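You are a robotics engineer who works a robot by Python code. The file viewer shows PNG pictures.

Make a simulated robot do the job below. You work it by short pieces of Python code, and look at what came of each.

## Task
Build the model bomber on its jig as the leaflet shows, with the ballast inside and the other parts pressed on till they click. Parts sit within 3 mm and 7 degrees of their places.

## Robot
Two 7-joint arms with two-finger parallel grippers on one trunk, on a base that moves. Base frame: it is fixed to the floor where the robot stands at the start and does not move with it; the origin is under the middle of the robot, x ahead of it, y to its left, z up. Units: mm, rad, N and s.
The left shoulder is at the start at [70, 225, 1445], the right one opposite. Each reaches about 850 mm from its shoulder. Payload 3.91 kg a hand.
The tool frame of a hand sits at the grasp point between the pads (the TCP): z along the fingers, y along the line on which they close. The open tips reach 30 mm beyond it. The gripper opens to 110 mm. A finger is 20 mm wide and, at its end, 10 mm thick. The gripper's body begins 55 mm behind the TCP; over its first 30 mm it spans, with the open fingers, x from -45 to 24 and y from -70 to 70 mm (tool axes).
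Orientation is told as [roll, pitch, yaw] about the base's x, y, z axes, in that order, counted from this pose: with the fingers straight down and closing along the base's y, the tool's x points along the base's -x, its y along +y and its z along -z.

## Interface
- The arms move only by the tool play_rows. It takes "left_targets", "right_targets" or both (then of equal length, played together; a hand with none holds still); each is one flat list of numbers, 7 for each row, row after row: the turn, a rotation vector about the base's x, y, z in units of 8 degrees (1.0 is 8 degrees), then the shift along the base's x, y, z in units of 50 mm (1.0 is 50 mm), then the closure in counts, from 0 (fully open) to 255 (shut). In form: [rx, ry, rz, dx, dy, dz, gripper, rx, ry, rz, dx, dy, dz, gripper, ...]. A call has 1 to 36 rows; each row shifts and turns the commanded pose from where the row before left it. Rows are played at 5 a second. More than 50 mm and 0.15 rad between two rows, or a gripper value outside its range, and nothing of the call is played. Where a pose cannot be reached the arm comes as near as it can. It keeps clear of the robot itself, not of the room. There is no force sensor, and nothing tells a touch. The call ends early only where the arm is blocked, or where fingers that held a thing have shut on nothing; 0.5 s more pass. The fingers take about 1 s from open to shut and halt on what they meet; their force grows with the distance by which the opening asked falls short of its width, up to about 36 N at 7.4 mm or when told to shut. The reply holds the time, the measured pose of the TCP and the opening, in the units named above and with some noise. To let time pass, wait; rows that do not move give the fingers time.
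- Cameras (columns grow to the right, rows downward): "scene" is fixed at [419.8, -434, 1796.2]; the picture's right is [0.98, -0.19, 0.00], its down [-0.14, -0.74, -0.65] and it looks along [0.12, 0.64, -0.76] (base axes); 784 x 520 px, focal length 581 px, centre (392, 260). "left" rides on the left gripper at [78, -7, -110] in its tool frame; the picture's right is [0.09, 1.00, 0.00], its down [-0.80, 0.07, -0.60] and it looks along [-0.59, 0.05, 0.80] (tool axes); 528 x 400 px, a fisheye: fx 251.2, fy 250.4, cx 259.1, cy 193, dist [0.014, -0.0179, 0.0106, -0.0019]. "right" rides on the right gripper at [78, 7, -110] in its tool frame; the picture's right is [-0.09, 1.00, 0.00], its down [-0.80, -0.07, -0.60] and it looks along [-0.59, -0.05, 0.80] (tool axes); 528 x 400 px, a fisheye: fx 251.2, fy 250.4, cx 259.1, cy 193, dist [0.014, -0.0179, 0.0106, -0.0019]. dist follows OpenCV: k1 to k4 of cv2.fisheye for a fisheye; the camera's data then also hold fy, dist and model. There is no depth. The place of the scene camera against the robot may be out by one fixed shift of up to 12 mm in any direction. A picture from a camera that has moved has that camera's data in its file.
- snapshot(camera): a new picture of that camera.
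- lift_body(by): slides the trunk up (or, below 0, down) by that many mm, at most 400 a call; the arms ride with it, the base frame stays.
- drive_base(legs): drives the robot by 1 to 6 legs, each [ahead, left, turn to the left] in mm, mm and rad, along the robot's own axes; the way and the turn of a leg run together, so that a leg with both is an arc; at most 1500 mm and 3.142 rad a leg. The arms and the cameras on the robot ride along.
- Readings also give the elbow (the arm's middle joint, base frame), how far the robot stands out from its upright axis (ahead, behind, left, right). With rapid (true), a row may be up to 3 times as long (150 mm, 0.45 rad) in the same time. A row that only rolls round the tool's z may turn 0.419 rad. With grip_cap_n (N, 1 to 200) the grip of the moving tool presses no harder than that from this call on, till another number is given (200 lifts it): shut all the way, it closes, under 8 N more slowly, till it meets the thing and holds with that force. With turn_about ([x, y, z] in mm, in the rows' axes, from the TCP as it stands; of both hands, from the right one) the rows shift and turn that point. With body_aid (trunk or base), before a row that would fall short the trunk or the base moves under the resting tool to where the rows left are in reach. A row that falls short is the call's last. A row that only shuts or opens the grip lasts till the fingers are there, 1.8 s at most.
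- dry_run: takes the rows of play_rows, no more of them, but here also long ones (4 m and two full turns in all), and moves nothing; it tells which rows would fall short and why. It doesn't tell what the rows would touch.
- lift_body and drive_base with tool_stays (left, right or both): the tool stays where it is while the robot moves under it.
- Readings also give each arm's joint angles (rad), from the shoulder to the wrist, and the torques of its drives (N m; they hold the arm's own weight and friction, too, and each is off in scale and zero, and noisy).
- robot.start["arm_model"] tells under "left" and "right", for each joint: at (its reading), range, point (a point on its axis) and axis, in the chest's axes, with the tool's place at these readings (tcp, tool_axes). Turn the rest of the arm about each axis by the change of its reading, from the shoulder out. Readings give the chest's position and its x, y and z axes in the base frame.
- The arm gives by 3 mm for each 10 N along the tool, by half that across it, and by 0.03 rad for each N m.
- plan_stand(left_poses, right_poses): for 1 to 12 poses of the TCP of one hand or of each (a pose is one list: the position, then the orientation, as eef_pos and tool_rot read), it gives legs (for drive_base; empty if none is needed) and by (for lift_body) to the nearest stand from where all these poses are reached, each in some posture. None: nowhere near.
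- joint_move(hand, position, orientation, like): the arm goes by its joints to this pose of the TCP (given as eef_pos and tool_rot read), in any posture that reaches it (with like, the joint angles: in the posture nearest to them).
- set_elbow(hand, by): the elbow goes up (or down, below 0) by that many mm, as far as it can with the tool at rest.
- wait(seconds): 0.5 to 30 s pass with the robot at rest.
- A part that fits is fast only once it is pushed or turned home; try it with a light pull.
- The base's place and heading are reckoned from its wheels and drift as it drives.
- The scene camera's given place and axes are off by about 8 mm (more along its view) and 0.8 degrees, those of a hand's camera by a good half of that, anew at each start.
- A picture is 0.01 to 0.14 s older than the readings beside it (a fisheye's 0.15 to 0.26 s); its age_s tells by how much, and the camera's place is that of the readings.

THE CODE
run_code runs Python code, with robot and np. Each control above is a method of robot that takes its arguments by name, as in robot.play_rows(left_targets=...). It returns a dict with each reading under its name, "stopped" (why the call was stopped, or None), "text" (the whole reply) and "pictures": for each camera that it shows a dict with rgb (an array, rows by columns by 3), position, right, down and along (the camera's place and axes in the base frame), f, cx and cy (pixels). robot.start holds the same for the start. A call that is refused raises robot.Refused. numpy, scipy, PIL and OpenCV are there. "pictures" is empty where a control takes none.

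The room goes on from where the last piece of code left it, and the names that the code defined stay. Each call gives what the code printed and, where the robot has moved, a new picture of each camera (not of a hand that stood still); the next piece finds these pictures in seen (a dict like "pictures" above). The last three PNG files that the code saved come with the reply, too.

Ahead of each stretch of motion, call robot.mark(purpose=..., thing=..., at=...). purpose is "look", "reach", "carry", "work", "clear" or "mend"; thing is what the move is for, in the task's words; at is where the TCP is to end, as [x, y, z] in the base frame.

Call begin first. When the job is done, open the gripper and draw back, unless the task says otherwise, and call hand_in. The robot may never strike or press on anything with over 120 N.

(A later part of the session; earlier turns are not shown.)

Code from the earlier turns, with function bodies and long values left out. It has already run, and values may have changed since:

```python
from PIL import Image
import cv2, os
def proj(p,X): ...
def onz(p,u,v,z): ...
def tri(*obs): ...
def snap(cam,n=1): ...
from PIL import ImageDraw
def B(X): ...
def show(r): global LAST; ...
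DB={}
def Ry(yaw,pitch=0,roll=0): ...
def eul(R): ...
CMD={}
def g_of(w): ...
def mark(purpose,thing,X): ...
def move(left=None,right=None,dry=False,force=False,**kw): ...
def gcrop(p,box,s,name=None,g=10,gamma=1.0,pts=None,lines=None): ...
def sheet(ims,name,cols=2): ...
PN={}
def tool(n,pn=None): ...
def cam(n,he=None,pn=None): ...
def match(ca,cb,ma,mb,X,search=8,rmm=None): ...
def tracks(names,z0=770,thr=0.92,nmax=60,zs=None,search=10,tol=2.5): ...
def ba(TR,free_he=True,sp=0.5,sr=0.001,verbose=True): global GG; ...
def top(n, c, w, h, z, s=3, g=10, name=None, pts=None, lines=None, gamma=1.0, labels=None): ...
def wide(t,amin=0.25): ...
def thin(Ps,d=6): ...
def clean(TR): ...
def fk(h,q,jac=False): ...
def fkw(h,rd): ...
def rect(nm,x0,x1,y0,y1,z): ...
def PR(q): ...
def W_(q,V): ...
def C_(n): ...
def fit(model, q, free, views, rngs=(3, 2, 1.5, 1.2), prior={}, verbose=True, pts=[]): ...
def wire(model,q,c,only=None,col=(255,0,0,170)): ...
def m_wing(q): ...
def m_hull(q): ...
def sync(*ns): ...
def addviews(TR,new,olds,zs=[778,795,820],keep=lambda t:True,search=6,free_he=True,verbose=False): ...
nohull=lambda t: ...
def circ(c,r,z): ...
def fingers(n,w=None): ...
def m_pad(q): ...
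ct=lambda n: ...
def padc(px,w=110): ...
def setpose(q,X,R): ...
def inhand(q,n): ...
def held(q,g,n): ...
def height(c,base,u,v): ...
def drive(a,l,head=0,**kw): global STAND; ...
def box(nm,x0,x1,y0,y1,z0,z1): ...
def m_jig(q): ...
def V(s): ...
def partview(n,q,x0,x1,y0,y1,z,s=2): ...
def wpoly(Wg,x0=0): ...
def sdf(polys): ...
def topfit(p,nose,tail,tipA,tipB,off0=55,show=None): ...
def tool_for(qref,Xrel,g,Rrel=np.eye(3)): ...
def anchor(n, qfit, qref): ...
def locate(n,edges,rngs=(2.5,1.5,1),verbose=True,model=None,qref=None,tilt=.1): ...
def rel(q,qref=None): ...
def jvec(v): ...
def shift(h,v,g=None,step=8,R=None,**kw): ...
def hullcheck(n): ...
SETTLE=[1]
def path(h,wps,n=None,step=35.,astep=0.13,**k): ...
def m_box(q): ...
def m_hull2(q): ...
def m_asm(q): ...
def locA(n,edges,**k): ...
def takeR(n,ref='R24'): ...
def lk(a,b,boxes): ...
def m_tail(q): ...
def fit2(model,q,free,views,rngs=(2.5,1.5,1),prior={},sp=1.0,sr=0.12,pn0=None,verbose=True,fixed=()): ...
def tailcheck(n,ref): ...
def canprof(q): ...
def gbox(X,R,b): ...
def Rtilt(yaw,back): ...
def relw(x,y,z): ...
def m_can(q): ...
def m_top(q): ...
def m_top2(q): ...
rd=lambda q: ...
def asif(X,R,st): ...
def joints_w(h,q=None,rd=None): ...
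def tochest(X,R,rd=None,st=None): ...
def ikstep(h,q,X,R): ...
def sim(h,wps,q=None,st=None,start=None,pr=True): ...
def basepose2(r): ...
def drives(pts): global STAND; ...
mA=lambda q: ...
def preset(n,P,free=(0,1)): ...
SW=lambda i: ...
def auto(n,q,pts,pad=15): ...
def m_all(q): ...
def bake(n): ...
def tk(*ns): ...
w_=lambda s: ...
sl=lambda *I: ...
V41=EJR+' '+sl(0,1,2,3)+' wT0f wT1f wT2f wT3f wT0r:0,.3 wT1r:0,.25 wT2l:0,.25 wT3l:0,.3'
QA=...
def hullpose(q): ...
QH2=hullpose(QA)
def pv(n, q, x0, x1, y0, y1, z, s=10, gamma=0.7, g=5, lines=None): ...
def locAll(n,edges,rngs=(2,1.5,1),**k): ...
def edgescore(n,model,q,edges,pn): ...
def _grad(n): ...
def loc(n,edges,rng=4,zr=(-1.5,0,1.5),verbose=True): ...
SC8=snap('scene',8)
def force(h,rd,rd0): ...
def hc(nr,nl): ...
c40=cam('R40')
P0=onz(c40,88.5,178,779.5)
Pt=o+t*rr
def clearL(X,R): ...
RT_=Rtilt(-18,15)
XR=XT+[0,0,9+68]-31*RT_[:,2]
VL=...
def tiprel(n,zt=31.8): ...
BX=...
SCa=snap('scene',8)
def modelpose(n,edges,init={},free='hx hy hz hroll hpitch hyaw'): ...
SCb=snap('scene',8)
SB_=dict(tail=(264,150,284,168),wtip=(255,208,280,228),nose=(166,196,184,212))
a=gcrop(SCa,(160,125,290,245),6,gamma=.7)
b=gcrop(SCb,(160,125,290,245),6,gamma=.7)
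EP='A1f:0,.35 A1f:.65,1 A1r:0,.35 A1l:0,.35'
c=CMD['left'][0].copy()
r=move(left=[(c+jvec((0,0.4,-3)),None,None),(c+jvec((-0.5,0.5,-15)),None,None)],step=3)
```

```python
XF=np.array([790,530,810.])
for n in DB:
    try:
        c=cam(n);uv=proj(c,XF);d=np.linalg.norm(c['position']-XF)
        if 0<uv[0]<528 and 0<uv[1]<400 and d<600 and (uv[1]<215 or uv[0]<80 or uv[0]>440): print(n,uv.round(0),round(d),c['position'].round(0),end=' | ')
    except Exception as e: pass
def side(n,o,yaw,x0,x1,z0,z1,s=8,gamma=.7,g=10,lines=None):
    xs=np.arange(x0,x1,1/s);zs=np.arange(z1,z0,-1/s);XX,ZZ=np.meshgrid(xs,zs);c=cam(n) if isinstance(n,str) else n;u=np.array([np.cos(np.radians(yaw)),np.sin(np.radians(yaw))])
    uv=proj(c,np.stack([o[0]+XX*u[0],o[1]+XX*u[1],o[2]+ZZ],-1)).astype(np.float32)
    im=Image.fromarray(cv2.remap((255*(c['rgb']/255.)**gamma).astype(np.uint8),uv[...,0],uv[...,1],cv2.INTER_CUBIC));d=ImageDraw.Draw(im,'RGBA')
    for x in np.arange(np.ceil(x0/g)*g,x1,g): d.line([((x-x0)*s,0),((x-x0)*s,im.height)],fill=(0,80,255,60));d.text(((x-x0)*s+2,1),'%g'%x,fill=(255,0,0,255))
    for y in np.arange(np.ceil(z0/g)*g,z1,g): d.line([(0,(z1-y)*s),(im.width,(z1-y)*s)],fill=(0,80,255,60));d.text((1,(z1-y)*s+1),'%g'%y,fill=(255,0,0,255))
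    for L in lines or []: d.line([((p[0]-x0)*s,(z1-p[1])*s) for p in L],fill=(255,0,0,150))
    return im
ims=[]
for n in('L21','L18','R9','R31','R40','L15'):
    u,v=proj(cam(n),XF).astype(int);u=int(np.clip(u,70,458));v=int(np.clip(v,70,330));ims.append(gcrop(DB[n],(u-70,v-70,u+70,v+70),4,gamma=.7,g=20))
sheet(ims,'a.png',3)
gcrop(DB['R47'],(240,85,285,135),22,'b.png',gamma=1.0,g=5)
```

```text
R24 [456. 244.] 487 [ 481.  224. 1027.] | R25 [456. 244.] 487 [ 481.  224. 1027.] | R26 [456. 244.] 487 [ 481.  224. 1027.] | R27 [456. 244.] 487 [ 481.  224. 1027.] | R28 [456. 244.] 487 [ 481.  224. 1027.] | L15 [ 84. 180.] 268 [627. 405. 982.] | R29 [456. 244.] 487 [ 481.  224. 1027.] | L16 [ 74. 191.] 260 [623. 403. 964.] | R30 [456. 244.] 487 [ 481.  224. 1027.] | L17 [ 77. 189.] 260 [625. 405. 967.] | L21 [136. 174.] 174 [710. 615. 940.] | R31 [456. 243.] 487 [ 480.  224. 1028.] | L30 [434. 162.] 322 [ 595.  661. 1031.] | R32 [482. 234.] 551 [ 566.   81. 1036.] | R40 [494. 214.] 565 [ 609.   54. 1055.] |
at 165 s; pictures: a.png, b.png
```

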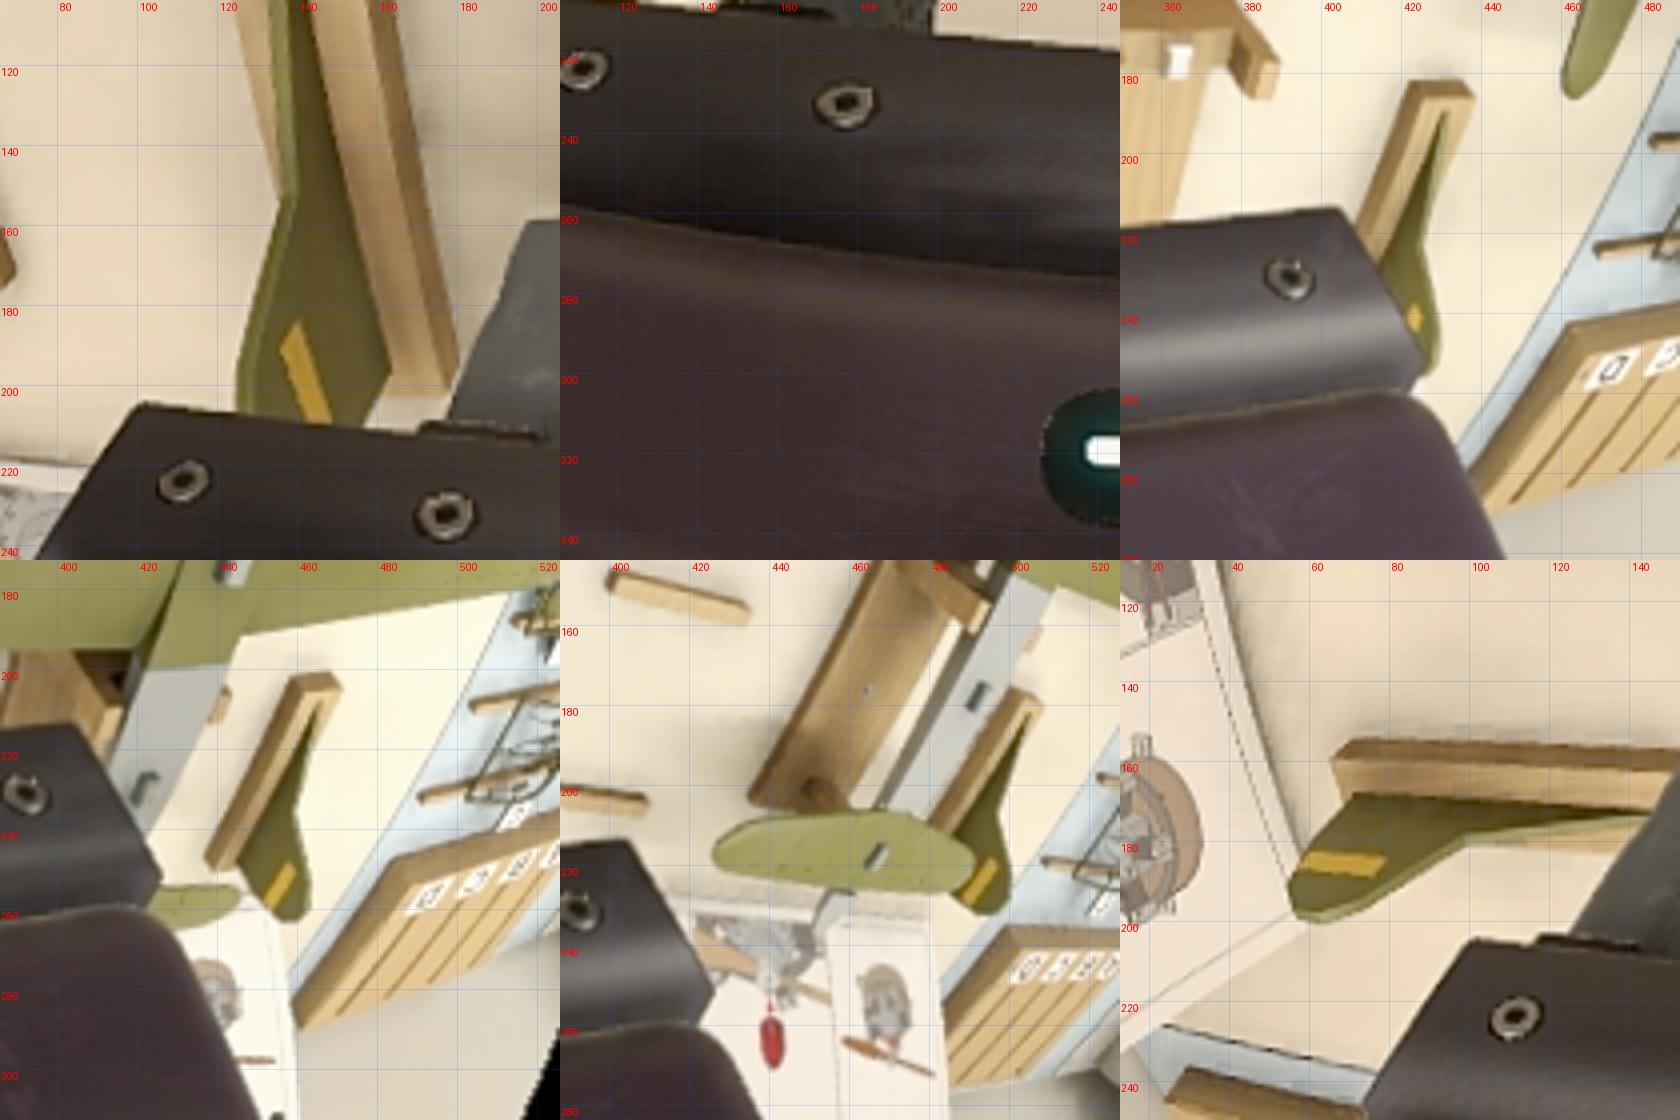

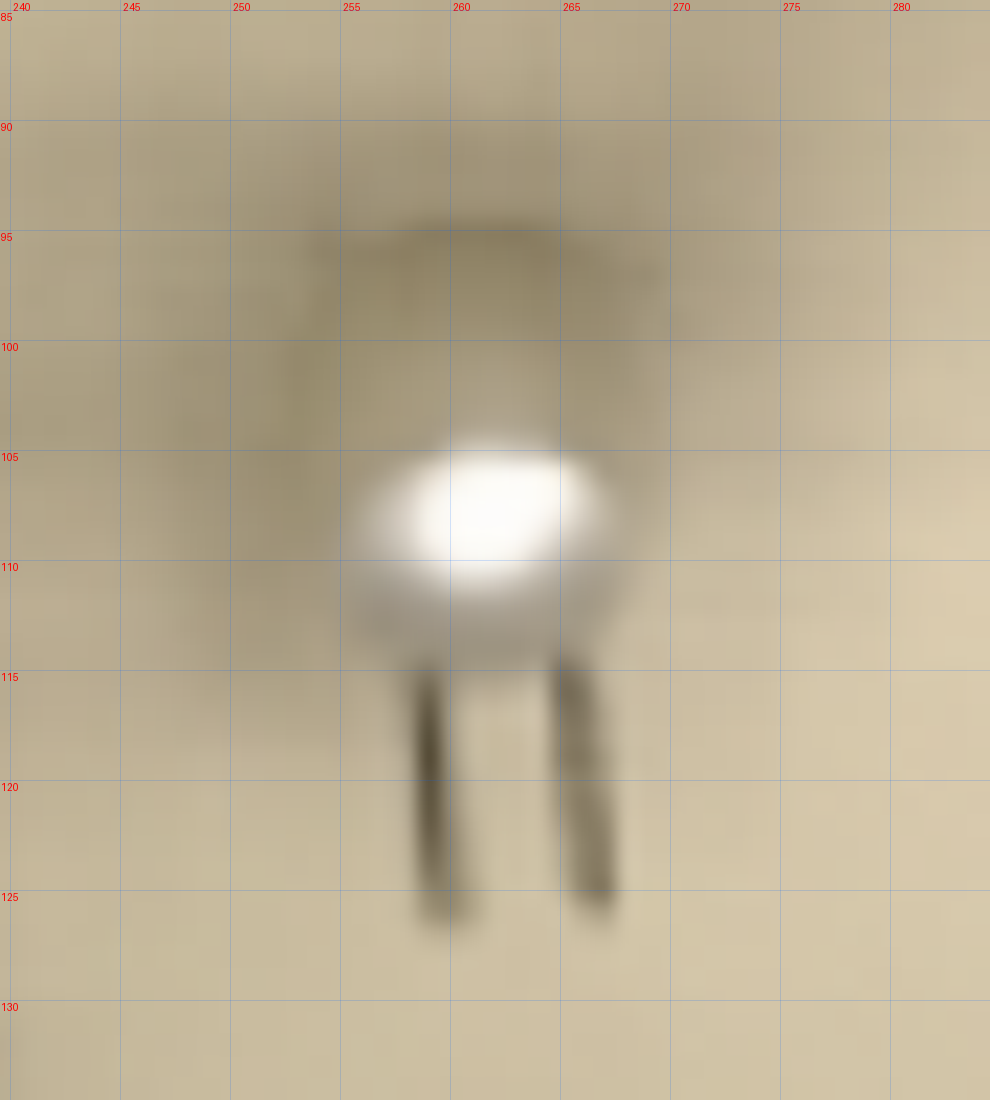

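```python
loc('R46',V41,verbose=False)
a=gcrop(DB['L21'],(105,20,195,215),6,gamma=.7);b=gcrop(DB['R42'],(355,170,405,222),16,gamma=.7,g=5);sheet([a,b],'a.png')
print(tri((cam('R31'),464,211),(cam('R42'),383.5,191)))
print(tri((cam('L15'),71.5,168),(cam('L21'),163,197)))
print(tri((cam('L15'),98.5,179.8),(cam('L21'),139.5,152)))
```

```text
(array([731.703, 535.821, 787.541]), [3.4, 3.4])
(array([827.27 , 532.219, 785.422]), [0.6, 0.6])
(array([776.836, 533.564, 803.256]), [0.2, 0.2])
at 165 s; pictures: a.png
```

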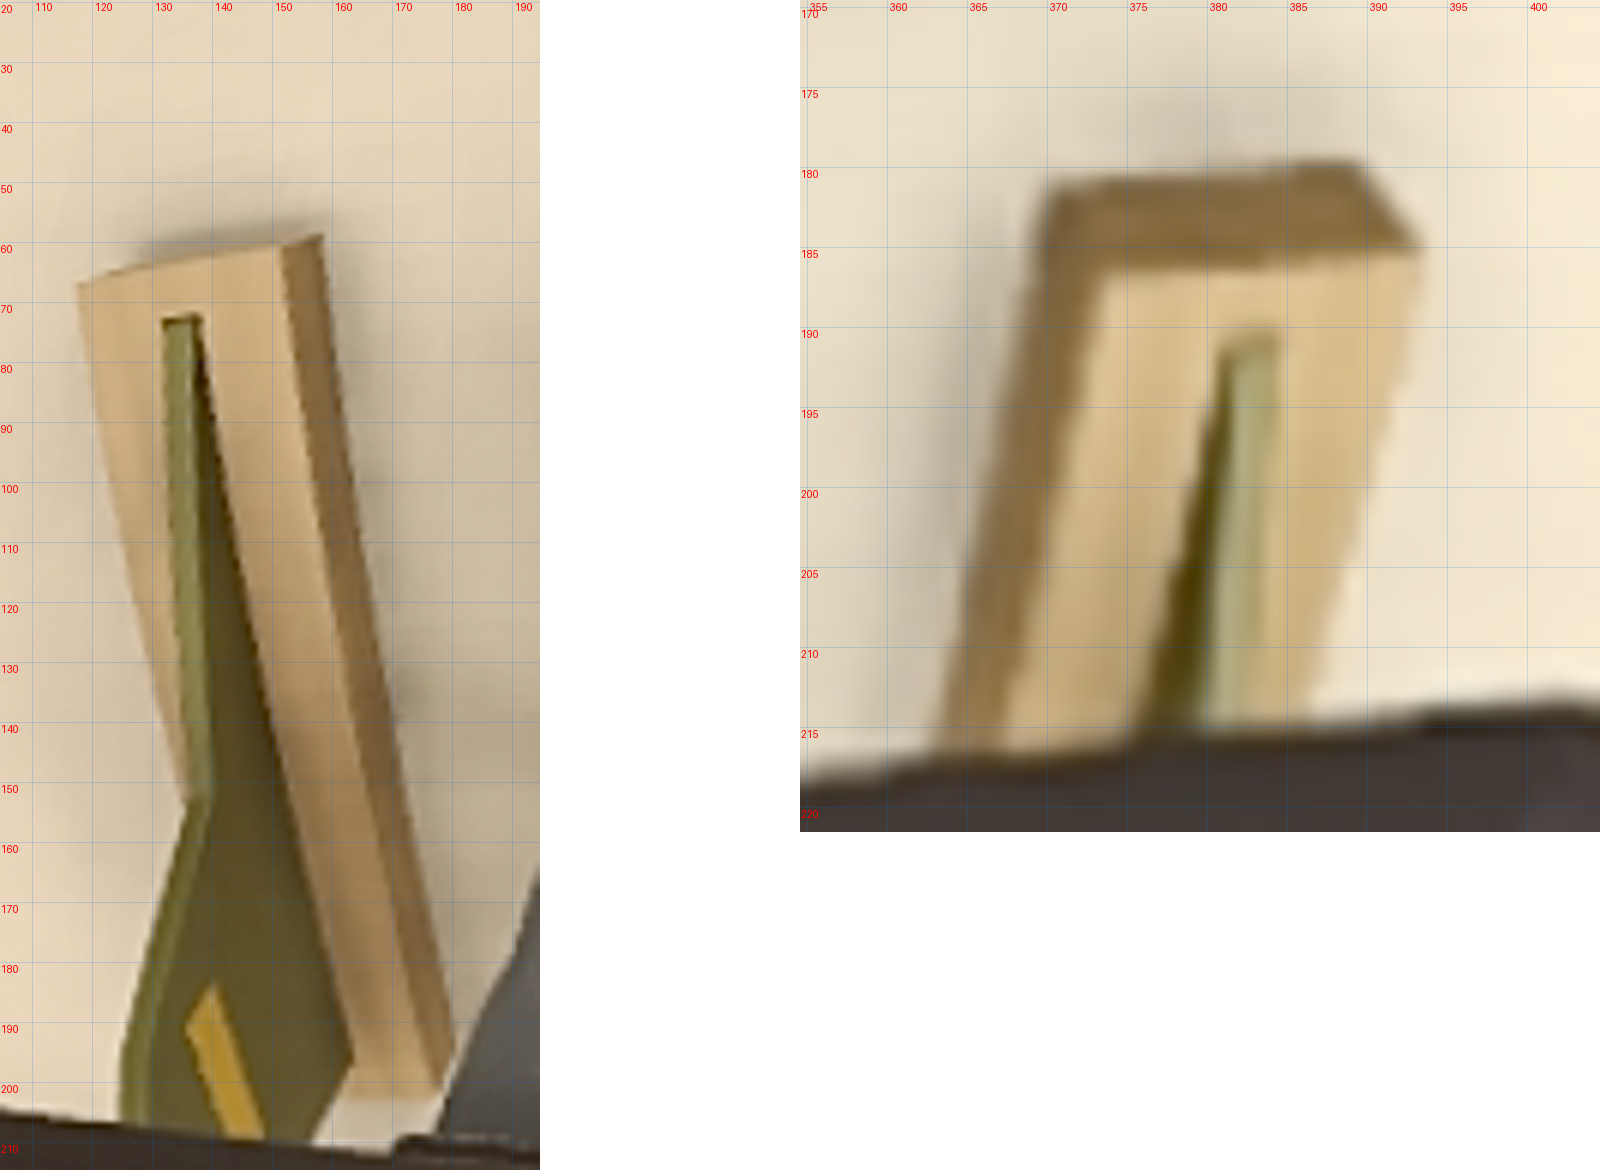

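```python
def m_hold(q):
    M=box('K',-q['kl']/2,q['kl']/2,-q['kw']/2,q['kw']/2,0,q['kh']);M.update(rect('S',-q['sl']/2,q['sl']/2,-q['sw']/2,q['sw']/2,q['kh']));return M
QK_=dict(X=777,Y=532,Z=779,roll=0,pitch=0,yaw=0,kl=112,kw=25,kh=9,sl=100,sw=5)
kp=lambda sx,sy,t:(lambda q:(sx*q['kl']/2,sy*q['kw']/2,t*q['kh']))
PT=[('L21',kp(-1,-1,1),117.3,67),('L21',kp(-1,1,1),151.3,60.5),('L21',kp(-1,1,0),158.6,58.5),('L21',kp(1,1,1),177,203),('R42',kp(-1,-1,1),373.7,186.6),('R42',kp(-1,1,1),393.6,185.2),('R42',kp(-1,-1,0),369.8,180.8),('R42',kp(-1,1,0),389.4,179.4)]
QK_=fit(m_hold,QK_,'X Y Z yaw kl kw kh',[('L21','K1f')],rngs=(.5,),pts=PT)
QK_=fit2(m_hold,QK_,'X Y Z yaw kl kw kh sl sw',[('L21','K1f K1l K0l K1r:0,.5 Sf Sl K1b:.6,1'),('R42','K1f K0f K0r:0,.3 K1r:0,.3 K1l:0,.3 Sr:0,.2'),('L15','K0r:.3,1 K1r:.3,1 Sr:.3,1 K1b:0,.4 Kvbr')],rngs=(2.5,1.5,1),fixed=('R42','L15'))
o=PR(QK_)[0];ny=PR(QK_)[1][:,1]
sheet([side('L21',o+2*ny,QK_['yaw'],-65,65,-5,75,s=10),side('L15',o-2*ny,QK_['yaw'],-65,65,-5,75,s=10)],'a.png',1)
print({k:np.round(SC8[k],3) for k in('position','right','down','along')})
```

```text
X=776.41(0.26) Y=533.25(0.26) Z=775.93(0.43) yaw=-1.58(0.22) kl=111.22(0.51) kw=24.95(0.33) kh=12.04(0.56)
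  rms 0.25 off: []
  pts [[0.2, -0.5], [0.1, 0.2], [-0.2, -0.3], [0.1, -0.0], [-0.2, 0.5], [0.0, 0.3], [-0.1, 0.0], [-0.1, 0.0]]
X=774.48(0.72) Y=532.70(0.48) Z=777.35(0.84) yaw=-1.61(0.12) kl=109.60(0.37) kw=25.12(0.18) kh=11.72(0.25) sl=98.13(0.46) sw=4.71(0.27)
  rms 0.21 off: []
   L21 [ 0.42 -0.78 -1.72] [ 0.01  0.   -0.06]
{'position': array([ 419.8, -434. , 1796.2]), 'right': array([ 0.982, -0.186,  0.   ]), 'down': array([-0.141, -0.743, -0.654]), 'along': array([ 0.122,  0.643, -0.756])}
at 165 s; pictures: a.png
```

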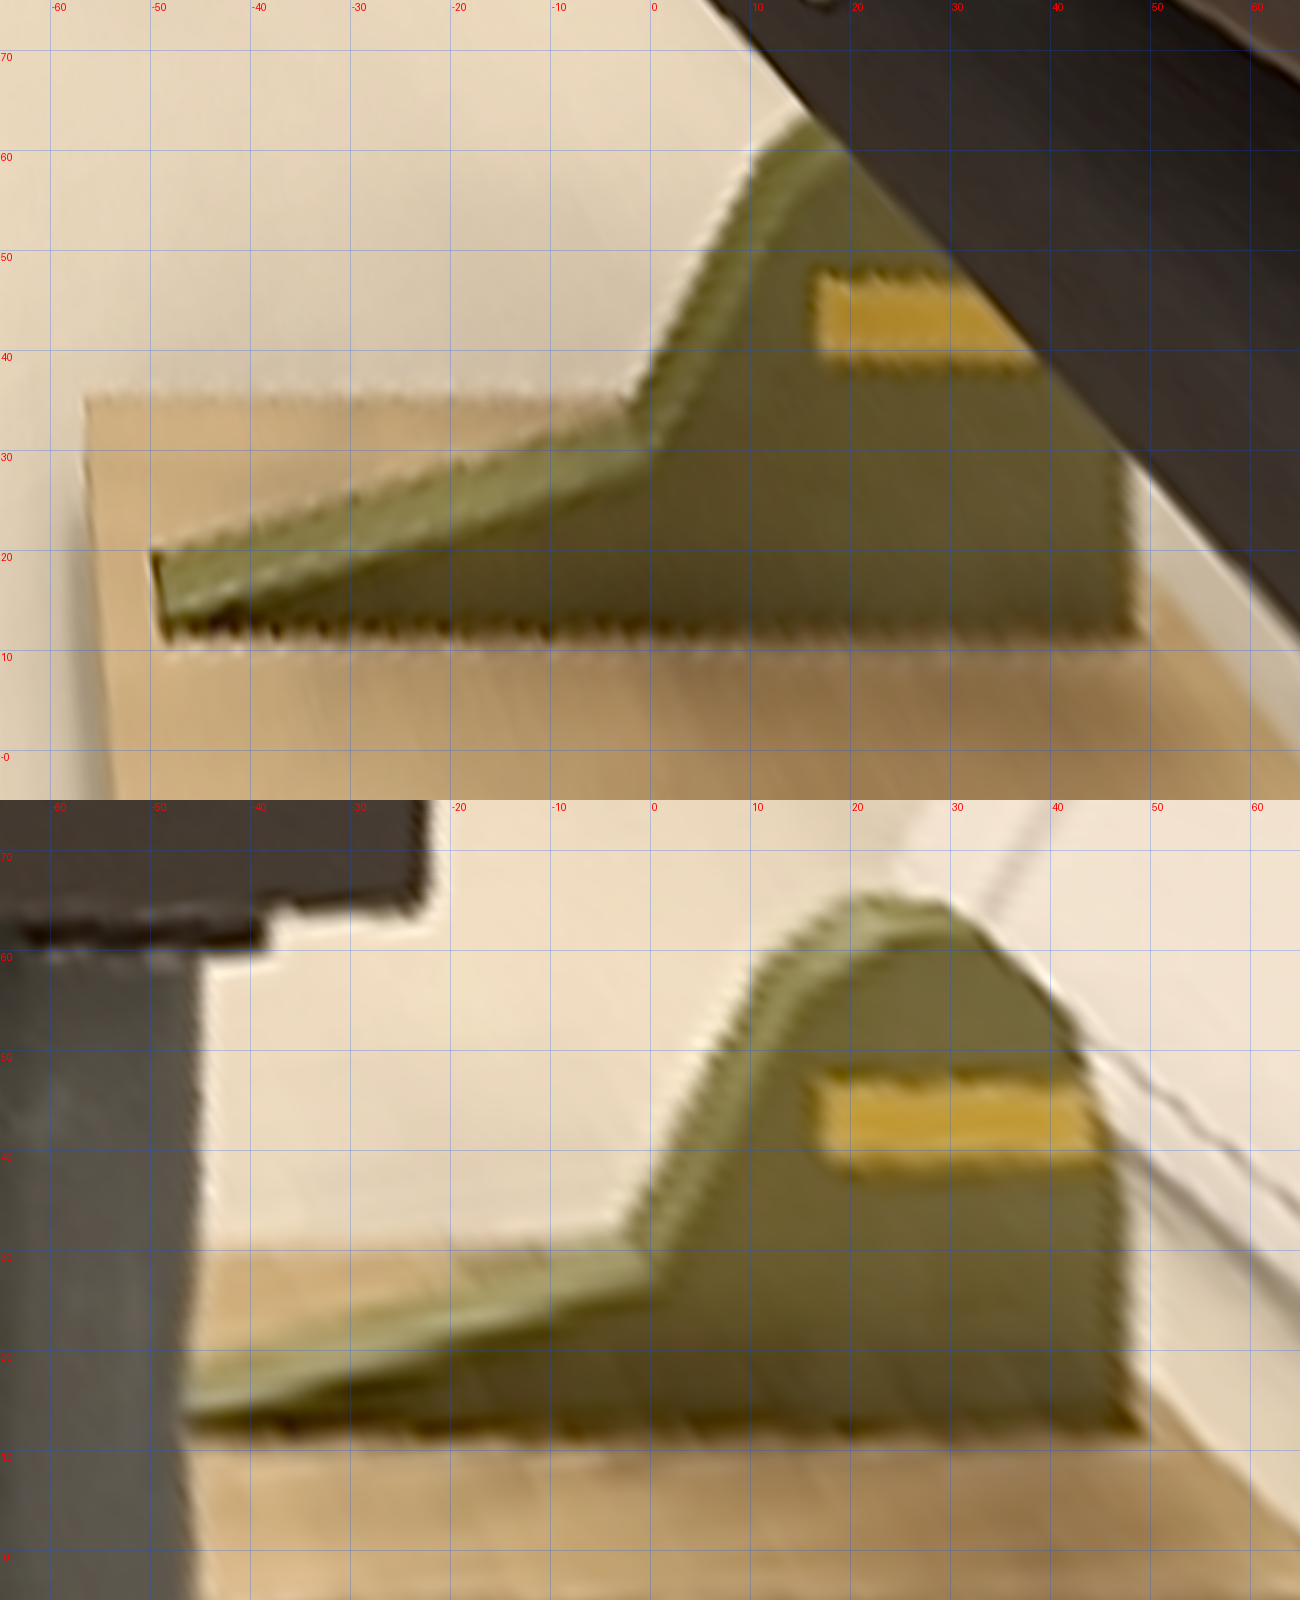

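```python
c47=cam('R47');Xt,Rt=tool('R47');print(Xt,eul(Rt),CMD['right'][0])
f0=onz(c47,261.3,94.7,779);g=[onz(c47,u,v,792.5) for u,v in((259.0,115),(259.8,126.5),(265.4,114.5),(266.7,125.7))]
gy=np.degrees(np.arctan2(*((g[1]+g[3]-g[0]-g[2])[[1,0]])));print(f0,np.round(g,1),gy)
ud=np.array([np.cos(np.radians(gy)),np.sin(np.radians(gy)),0]);print('centre',f0+7.2*ud,'dome',onz(c47,261.5,107.5,789))
top('R47',(852,-151),50,50,790,s=20,g=5,name='a.png')
ST=(255,339.5,12.3)
RF=Rtilt(-1.6,8);XFg=W_(QK_,[(8,0,17)])[0]-31.8*RF[:,2];print(XFg)
q1=sim('left',[(CMD['left'][0]+[0,0,30],Ry(-1.7)),(XFg+[0,0,56],RF)],st=ST+(1444,))
XFp=W_(QH2,[(160,0,19.3)])[0]-31.8*RF[:,2]
sim('left',[(XFg,RF),(XFg+[0,0,80],RF),(XFp+[0,0,20],RF),(XFp-[0,0,12],RF)],q1,st=ST+(1394,))
RTp=Rtilt(-1.7,15);XTp=W_(QH2,[(-16,0,18)])[0]-31*RTp[:,2]
sim('right',[(XR-[0,0,68],RT_),(XR,RT_),(XTp+[0,0,25],RTp),(XTp,RTp)],st=ST+(1394,))
```

```text
[ 841.784 -147.633  887.234] [ -0.112 -15.102 -18.185] [ 844.369 -148.521  886.444]
[ 847.363 -145.486  779.   ] [[ 858.4 -152.7  792.5]
 [ 870.5 -157.   792.5]
 [ 860.2 -147.4  792.5]
 [ 872.1 -151.   792.5]] -18.338640261469983
centre [ 854.198 -147.752  779.   ] dome [ 854.132 -148.417  789.   ]
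[778.053 532.598 825.843]
[581. 407. 907.] [-0.08  0.06 -0.73  1.6   0.14 -1.5   0.35] err 0.000 elbow(rel) [  57.  229. -300.] j5(rel) [ 267.   39. -339.]
[778. 533. 882.] [ 0.38 -0.09 -0.3   0.95 -0.05 -1.2   0.13] err 0.000 elbow(rel) [ 194.  191. -269.] j5(rel) [ 454.  110. -355.]
[778. 533. 826.] [ 0.39 -0.09 -0.3   0.92 -0.05 -1.18  0.13] err 0.000 elbow(rel) [ 196.  191. -268.] j5(rel) [ 455.  109. -359.]
[778. 533. 906.] [ 0.33 -0.08 -0.29  1.23 -0.07 -1.43  0.13] err 0.000 elbow(rel) [ 180.  194. -276.] j5(rel) [ 453.  111. -297.]
[773. 405. 905.] [ 0.37 -0.2  -0.56  1.11  0.06 -1.4   0.29] err 0.000 elbow(rel) [ 189.  154. -265.] j5(rel) [ 425.   -3. -296.]
[773. 405. 873.] [ 0.39 -0.21 -0.55  0.99  0.06 -1.3   0.29] err 0.000 elbow(rel) [ 192.  151. -262.] j5(rel) [ 426.   -3. -321.]
[ 844. -149.  818.] [ 0.37  0.48  0.53  0.62 -0.36 -0.89  0.19] err 0.000 elbow(rel) [ 176. -373. -237.] j5(rel) [ 361. -553. -359.]
[ 844. -149.  886.] [ 0.28  0.43  0.65  0.96 -0.5  -1.13  0.29] err 0.000 elbow(rel) [ 155. -362. -253.] j5(rel) [ 354. -558. -308.]
[593. 410. 907.] [ 0.11  0.31 -1.06  1.8   0.15 -1.51  1.17] err 0.000 elbow(rel) [ 108. -299. -288.] j5(rel) [ 249.  -51. -305.]
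[593. 410. 882.] [ 0.1   0.3  -1.07  1.72  0.15 -1.45  1.18] err 0.000 elbow(rel) [ 107. -296. -289.] j5(rel) [ 248.  -51. -325.]
at 165 s; pictures: a.png
```

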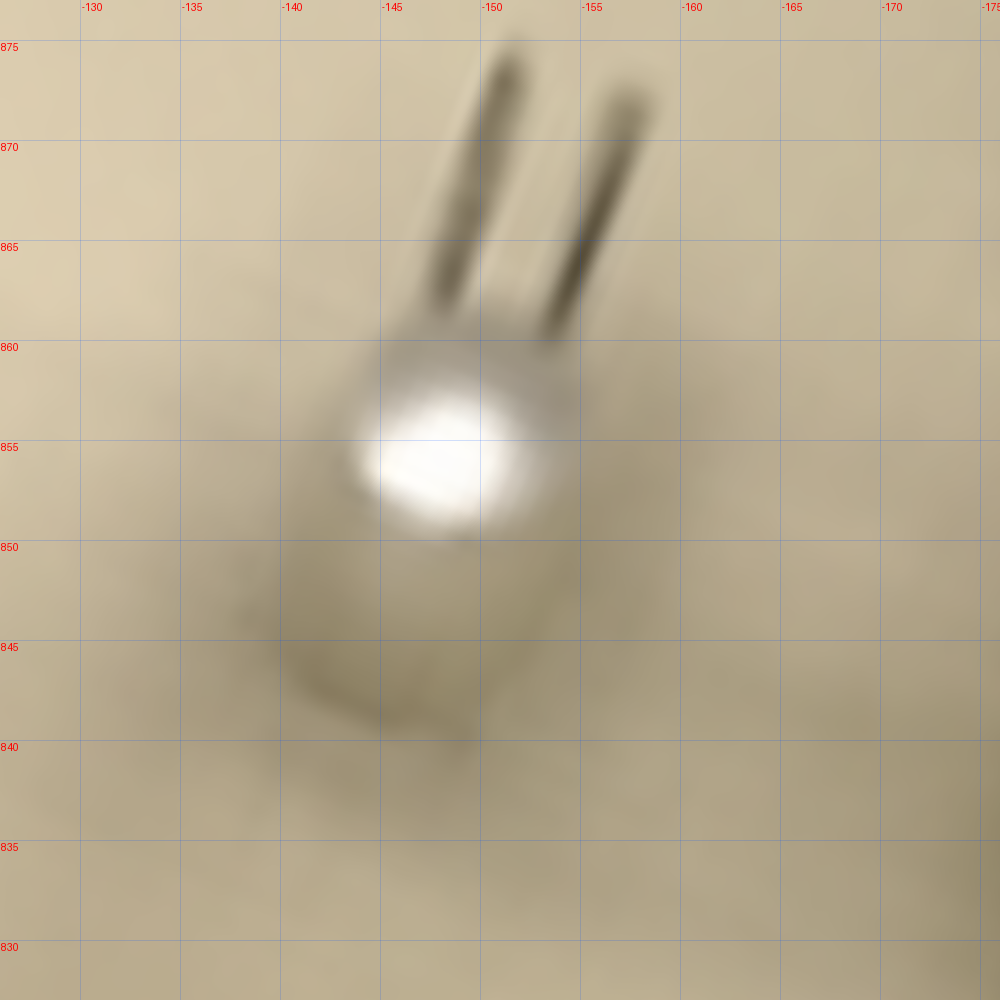

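```python
mark('work','lower hull',CMD['left'][0])
SETTLE[0]=0;c=CMD['left'][0].copy()
r=shift('left',(-0.4,0,-12),step=4);print('F',force('left',r,DB['L52']['read']))
r=shift('left',(0.4,0,12),step=6)
mark('clear','canopy',c+[0,0,30])
r=move(left=[(None,None,g_of(30))])
tk('L59');loc('L59',VL,verbose=False);print(tiprel('L59'));sync('L59');sync('R47')
XT=np.array([854,-148,779.]);RT_=Rtilt(-18.3,10);XR=XT+3*ud+[0,0,7.5+60+14]-31*RT_[:,2];print('clear',clearL(XR,RT_),clearL(XR-[0,0,74],RT_))
mark('reach','fin and turret',XFg)
SETTLE[0]=3;c=CMD['left'][0].copy()
r=move(left=[(c+[0,0,26],None,None),(c+[25,25,32],None,None),(XFg+[0,0,66],RF,g_of(24))],right=[(XR,RT_,None)],step=28)
tk('L60','R48')
gcrop(DB['L60'],(150,20,370,230),6,'a.png',gamma=.7,g=20,lines=wire(m_hold,QK_,'L60',col=(255,0,0,110)))
top('R48',(854,-148),50,50,779,s=20,g=5,name='b.png')
```

```text
5 rows: every row is in reach
left t=166.2 cmd [580.7 407.2 865.5] [ 0.35  0.14 -1.7 ] | read [575.3 405.5 880.1] w 17.8
   q [-0.072, 0.042, -0.737, 1.499, 0.14, -1.415, 0.356] tau [-1.02, -1.73, -1.11, -0.84, -0.31, 1.16, -0.13] elb [ 264.  570. 1146.] trunk 0.0
EXTRA ["left joints allow a turn about the tool's z of: [5.934, -1.222]"]
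F [  6.4  -5.6 -32.8]
4 rows: every row is in reach
left t=167.2 cmd [581.1 407.2 877.5] [ 0.35  0.14 -1.7 ] | read [575.5 405.2 880.3] w 17.8
   q [-0.077, 0.049, -0.74, 1.511, 0.141, -1.421, 0.358] tau [3.43, -4.9, -0.87, 8.3, -0.19, -0.15, -0.16] elb [ 262.  570. 1146.] trunk 0.0
EXTRA ["left joints allow a turn about the tool's z of: [5.934, -1.396]"]
1 rows: every row is in reach
left t=168.0 cmd [581.1 407.2 877.5] [ 0.35  0.14 -1.7 ] | read [574.4 404.4 879.2] w 29.8
   q [-0.077, 0.049, -0.742, 1.51, 0.143, -1.419, 0.358] tau [4.89, -6.1, -0.33, 8.55, -0.08, -0.17, -0.15] elb [ 260.  567. 1143.] trunk 0.0
EXTRA ["left joints allow a turn about the tool's z of: [5.934, -1.571]"]
(array([-38.59,  -0.37,  12.32]), array([ 0.2 , -0.03, -0.42]))
sync left [-2.42  2.69  0.92] [ 0.19 -0.04 -0.42]
sync right [-2.59  0.89  0.79] [-0.13 -0.06 -0.21]
clear 14.872219749367458 12.135950322455848
11 rows: every row is in reach
left t=170.9 cmd [778.1 532.6 891.8] [ 0.  -8.  -1.6] | read [774.2 528.1 891.6] w 23.7
   q [0.356, -0.094, -0.309, 1.005, -0.04, -1.225, 0.126] tau [12.81, -4.54, -0.17, 8.56, 0.05, 0.17, -0.06] elb [ 396.  568. 1172.] trunk 0.0
right t=170.9 cmd [ 851.7 -147.3  891. ] [  0.  -10.  -18.3] | read [ 853.1 -150.7  890.8] w 27.9
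   q [0.422, 0.51, 0.539, 0.609, -0.396, -1.019, 0.201] tau [8.78, 11.84, 1.83, 9.26, 0.25, 0.11, -0.01] elb [ 523.   11. 1218.] trunk 0.0
EXTRA ["left joints allow a turn about the tool's z of: [5.585, -0.349]", "right joints allow a turn about the tool's z of: [4.538, -3.84]"]
at 171 s; pictures: scene, right, left, a.png, b.png
```

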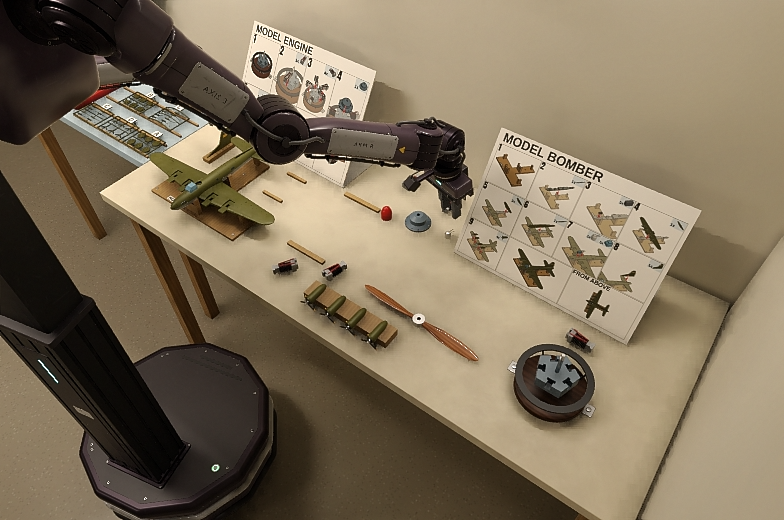

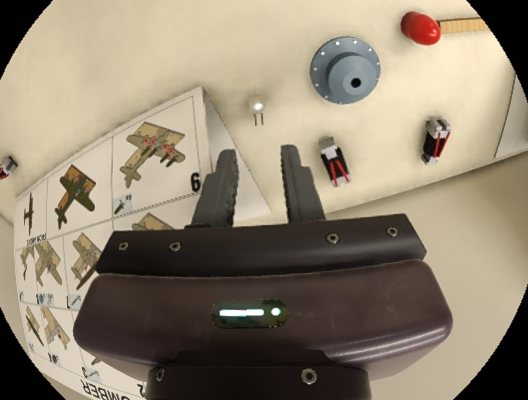

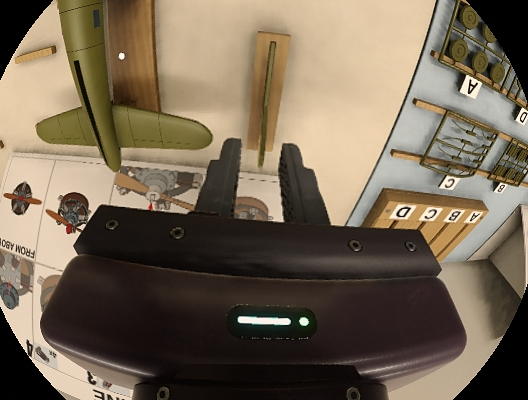

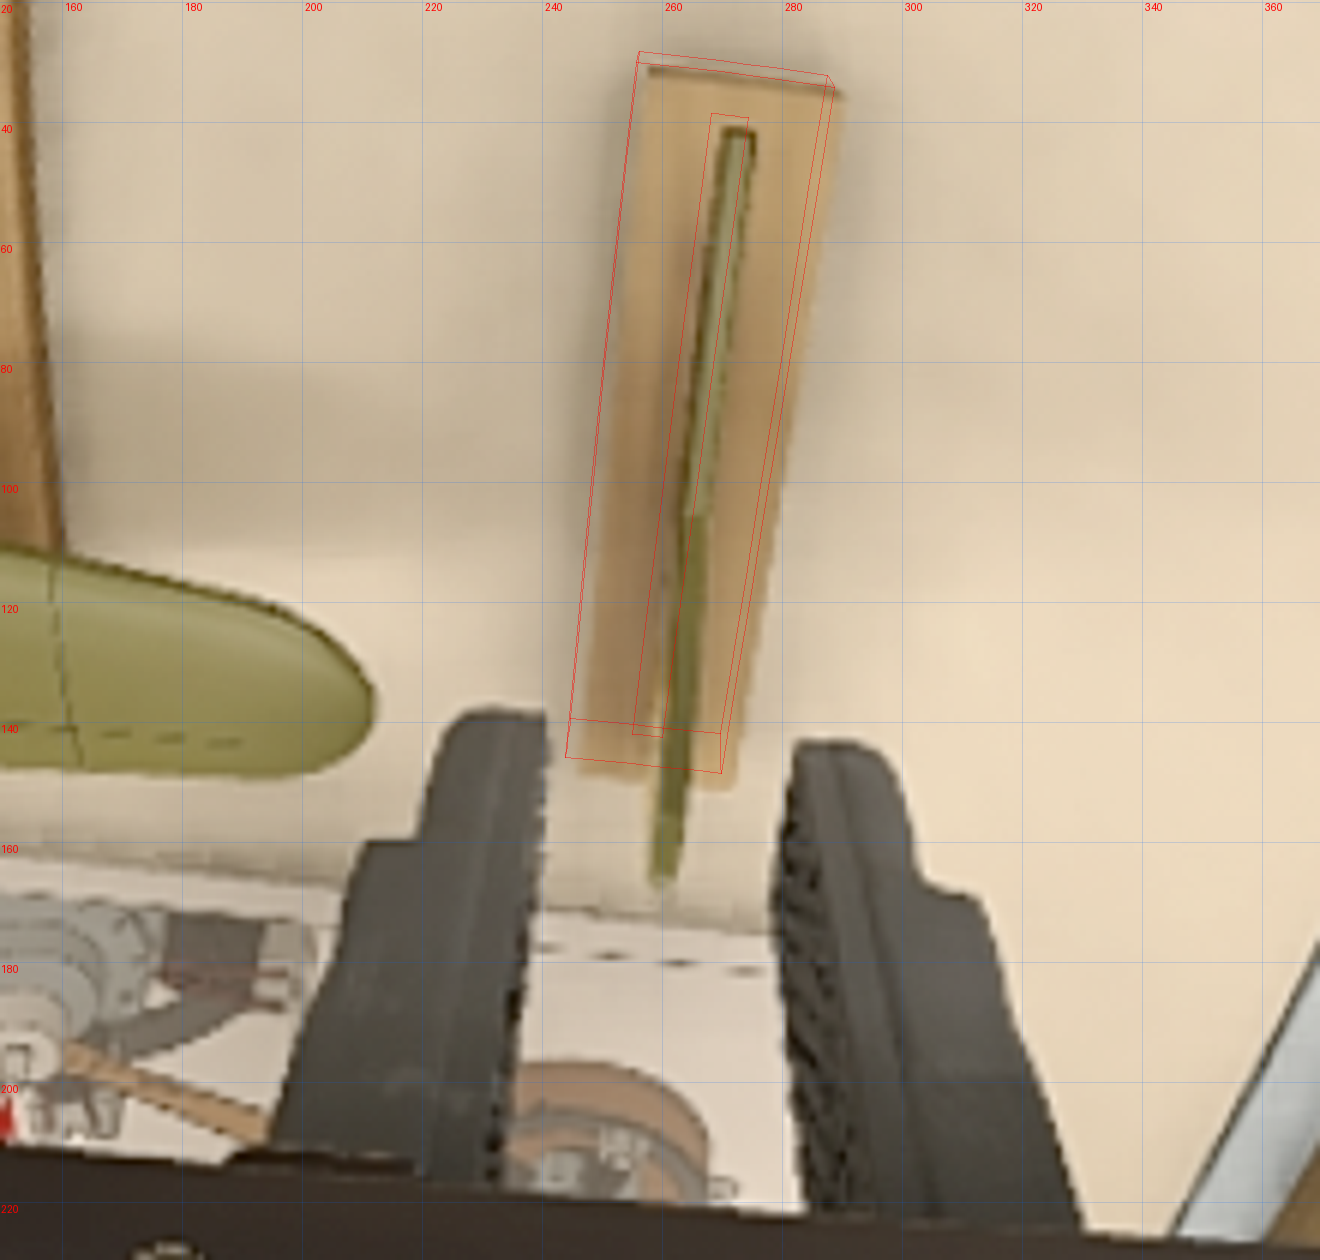

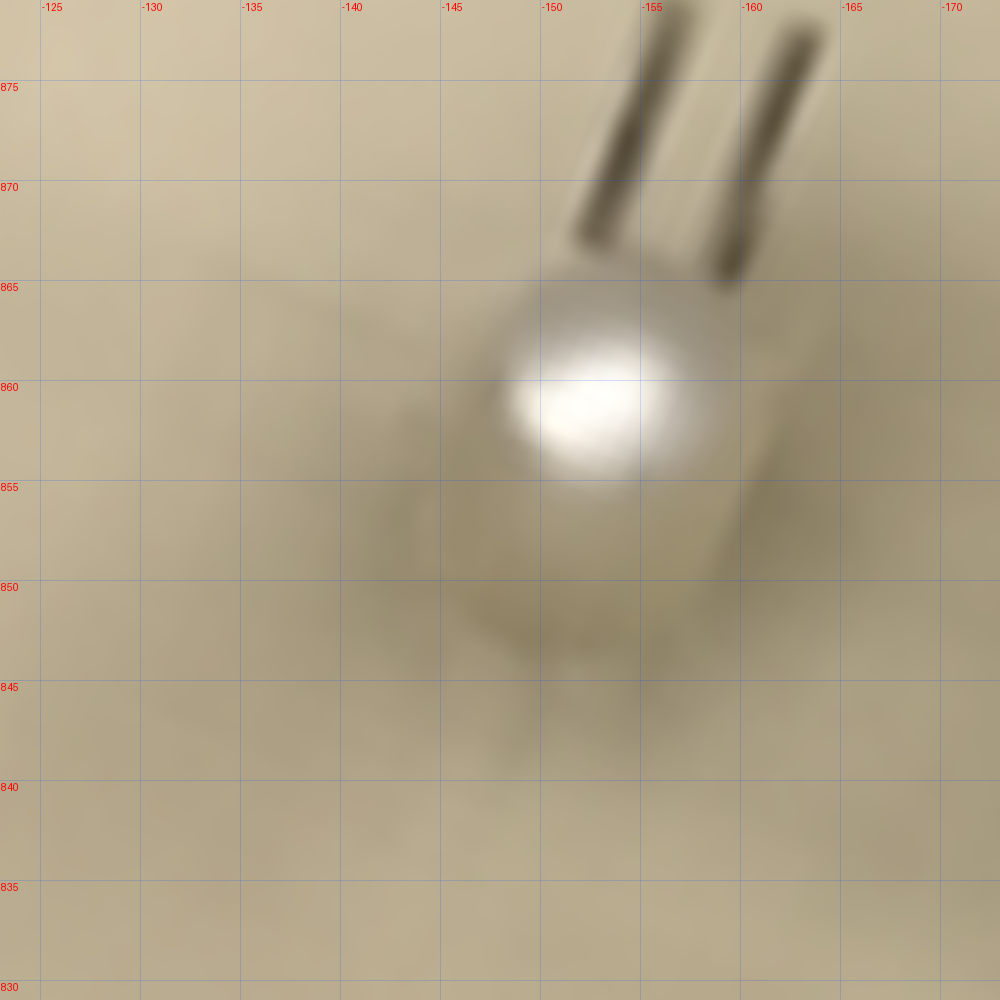

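```python
c48=cam('R48');P0n=onz(c48,201,86,779);print('corner now',P0n,P0);P0=P0n
X,R=tool('R48');print(X,[round(clearL(X-[0,0,d],R),1) for d in(0,30,60,75)])
gcrop(DB['R48'],(150,60,330,240),6,'a.png',g=20,lines=[proj(c48,np.array([P0+t*(Pt-onz(c40,88.5,178,779.5)) for t in np.linspace(0,.5,10)]))])
assert clearL(X-[0,0,62],R)>7
r=robot.lift_body(by=-60);show(r)
for h in CMD: CMD[h][0]=CMD[h][0]-[0,0,60]
tk('L61','R49')
gcrop(DB['L61'],(150,20,370,230),6,'b.png',gamma=.7,g=20,lines=wire(m_hold,QK_,'L61',col=(255,0,0,110)))
gcrop(DB['R49'],(228,115,288,175),18,'c.png',g=5)
```

```text
corner now [ 818.304 -190.17   779.   ] [ 817.513 -187.936  779.5  ]
[ 850.776 -150.117  890.675] [np.float64(15.2), np.float64(11.4), np.float64(11.4), np.float64(11.4)]
t 172.2 stopped None
left [772.65  526.963 833.4  ] [-0.172 -8.021 -0.758] w 23.7 q [0.353, -0.094, -0.309, 1.011, -0.04, -1.229, 0.126] tau [12.73, -4.45, -0.37, 8.69, 0.01, 0.15, -0.13] elb [ 396.272  567.186 1113.3  ]
right [ 853.14  -150.553  832.   ] [  0.172  -9.969 -17.603] w 27.9 q [0.424, 0.515, 0.532, 0.604, -0.41, -1.018, 0.216] tau [8.94, 12.05, 1.9, 9.38, 0.24, 0.14, -0.03] elb [ 524.315    8.833 1160.   ]
base [251.88  336.634] 12.935272363794507 chest z 1385.5 [590.0, 265.0, 282.0, 664.0]
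at 172 s; pictures: scene, right, left, a.png, b.png, c.png
```

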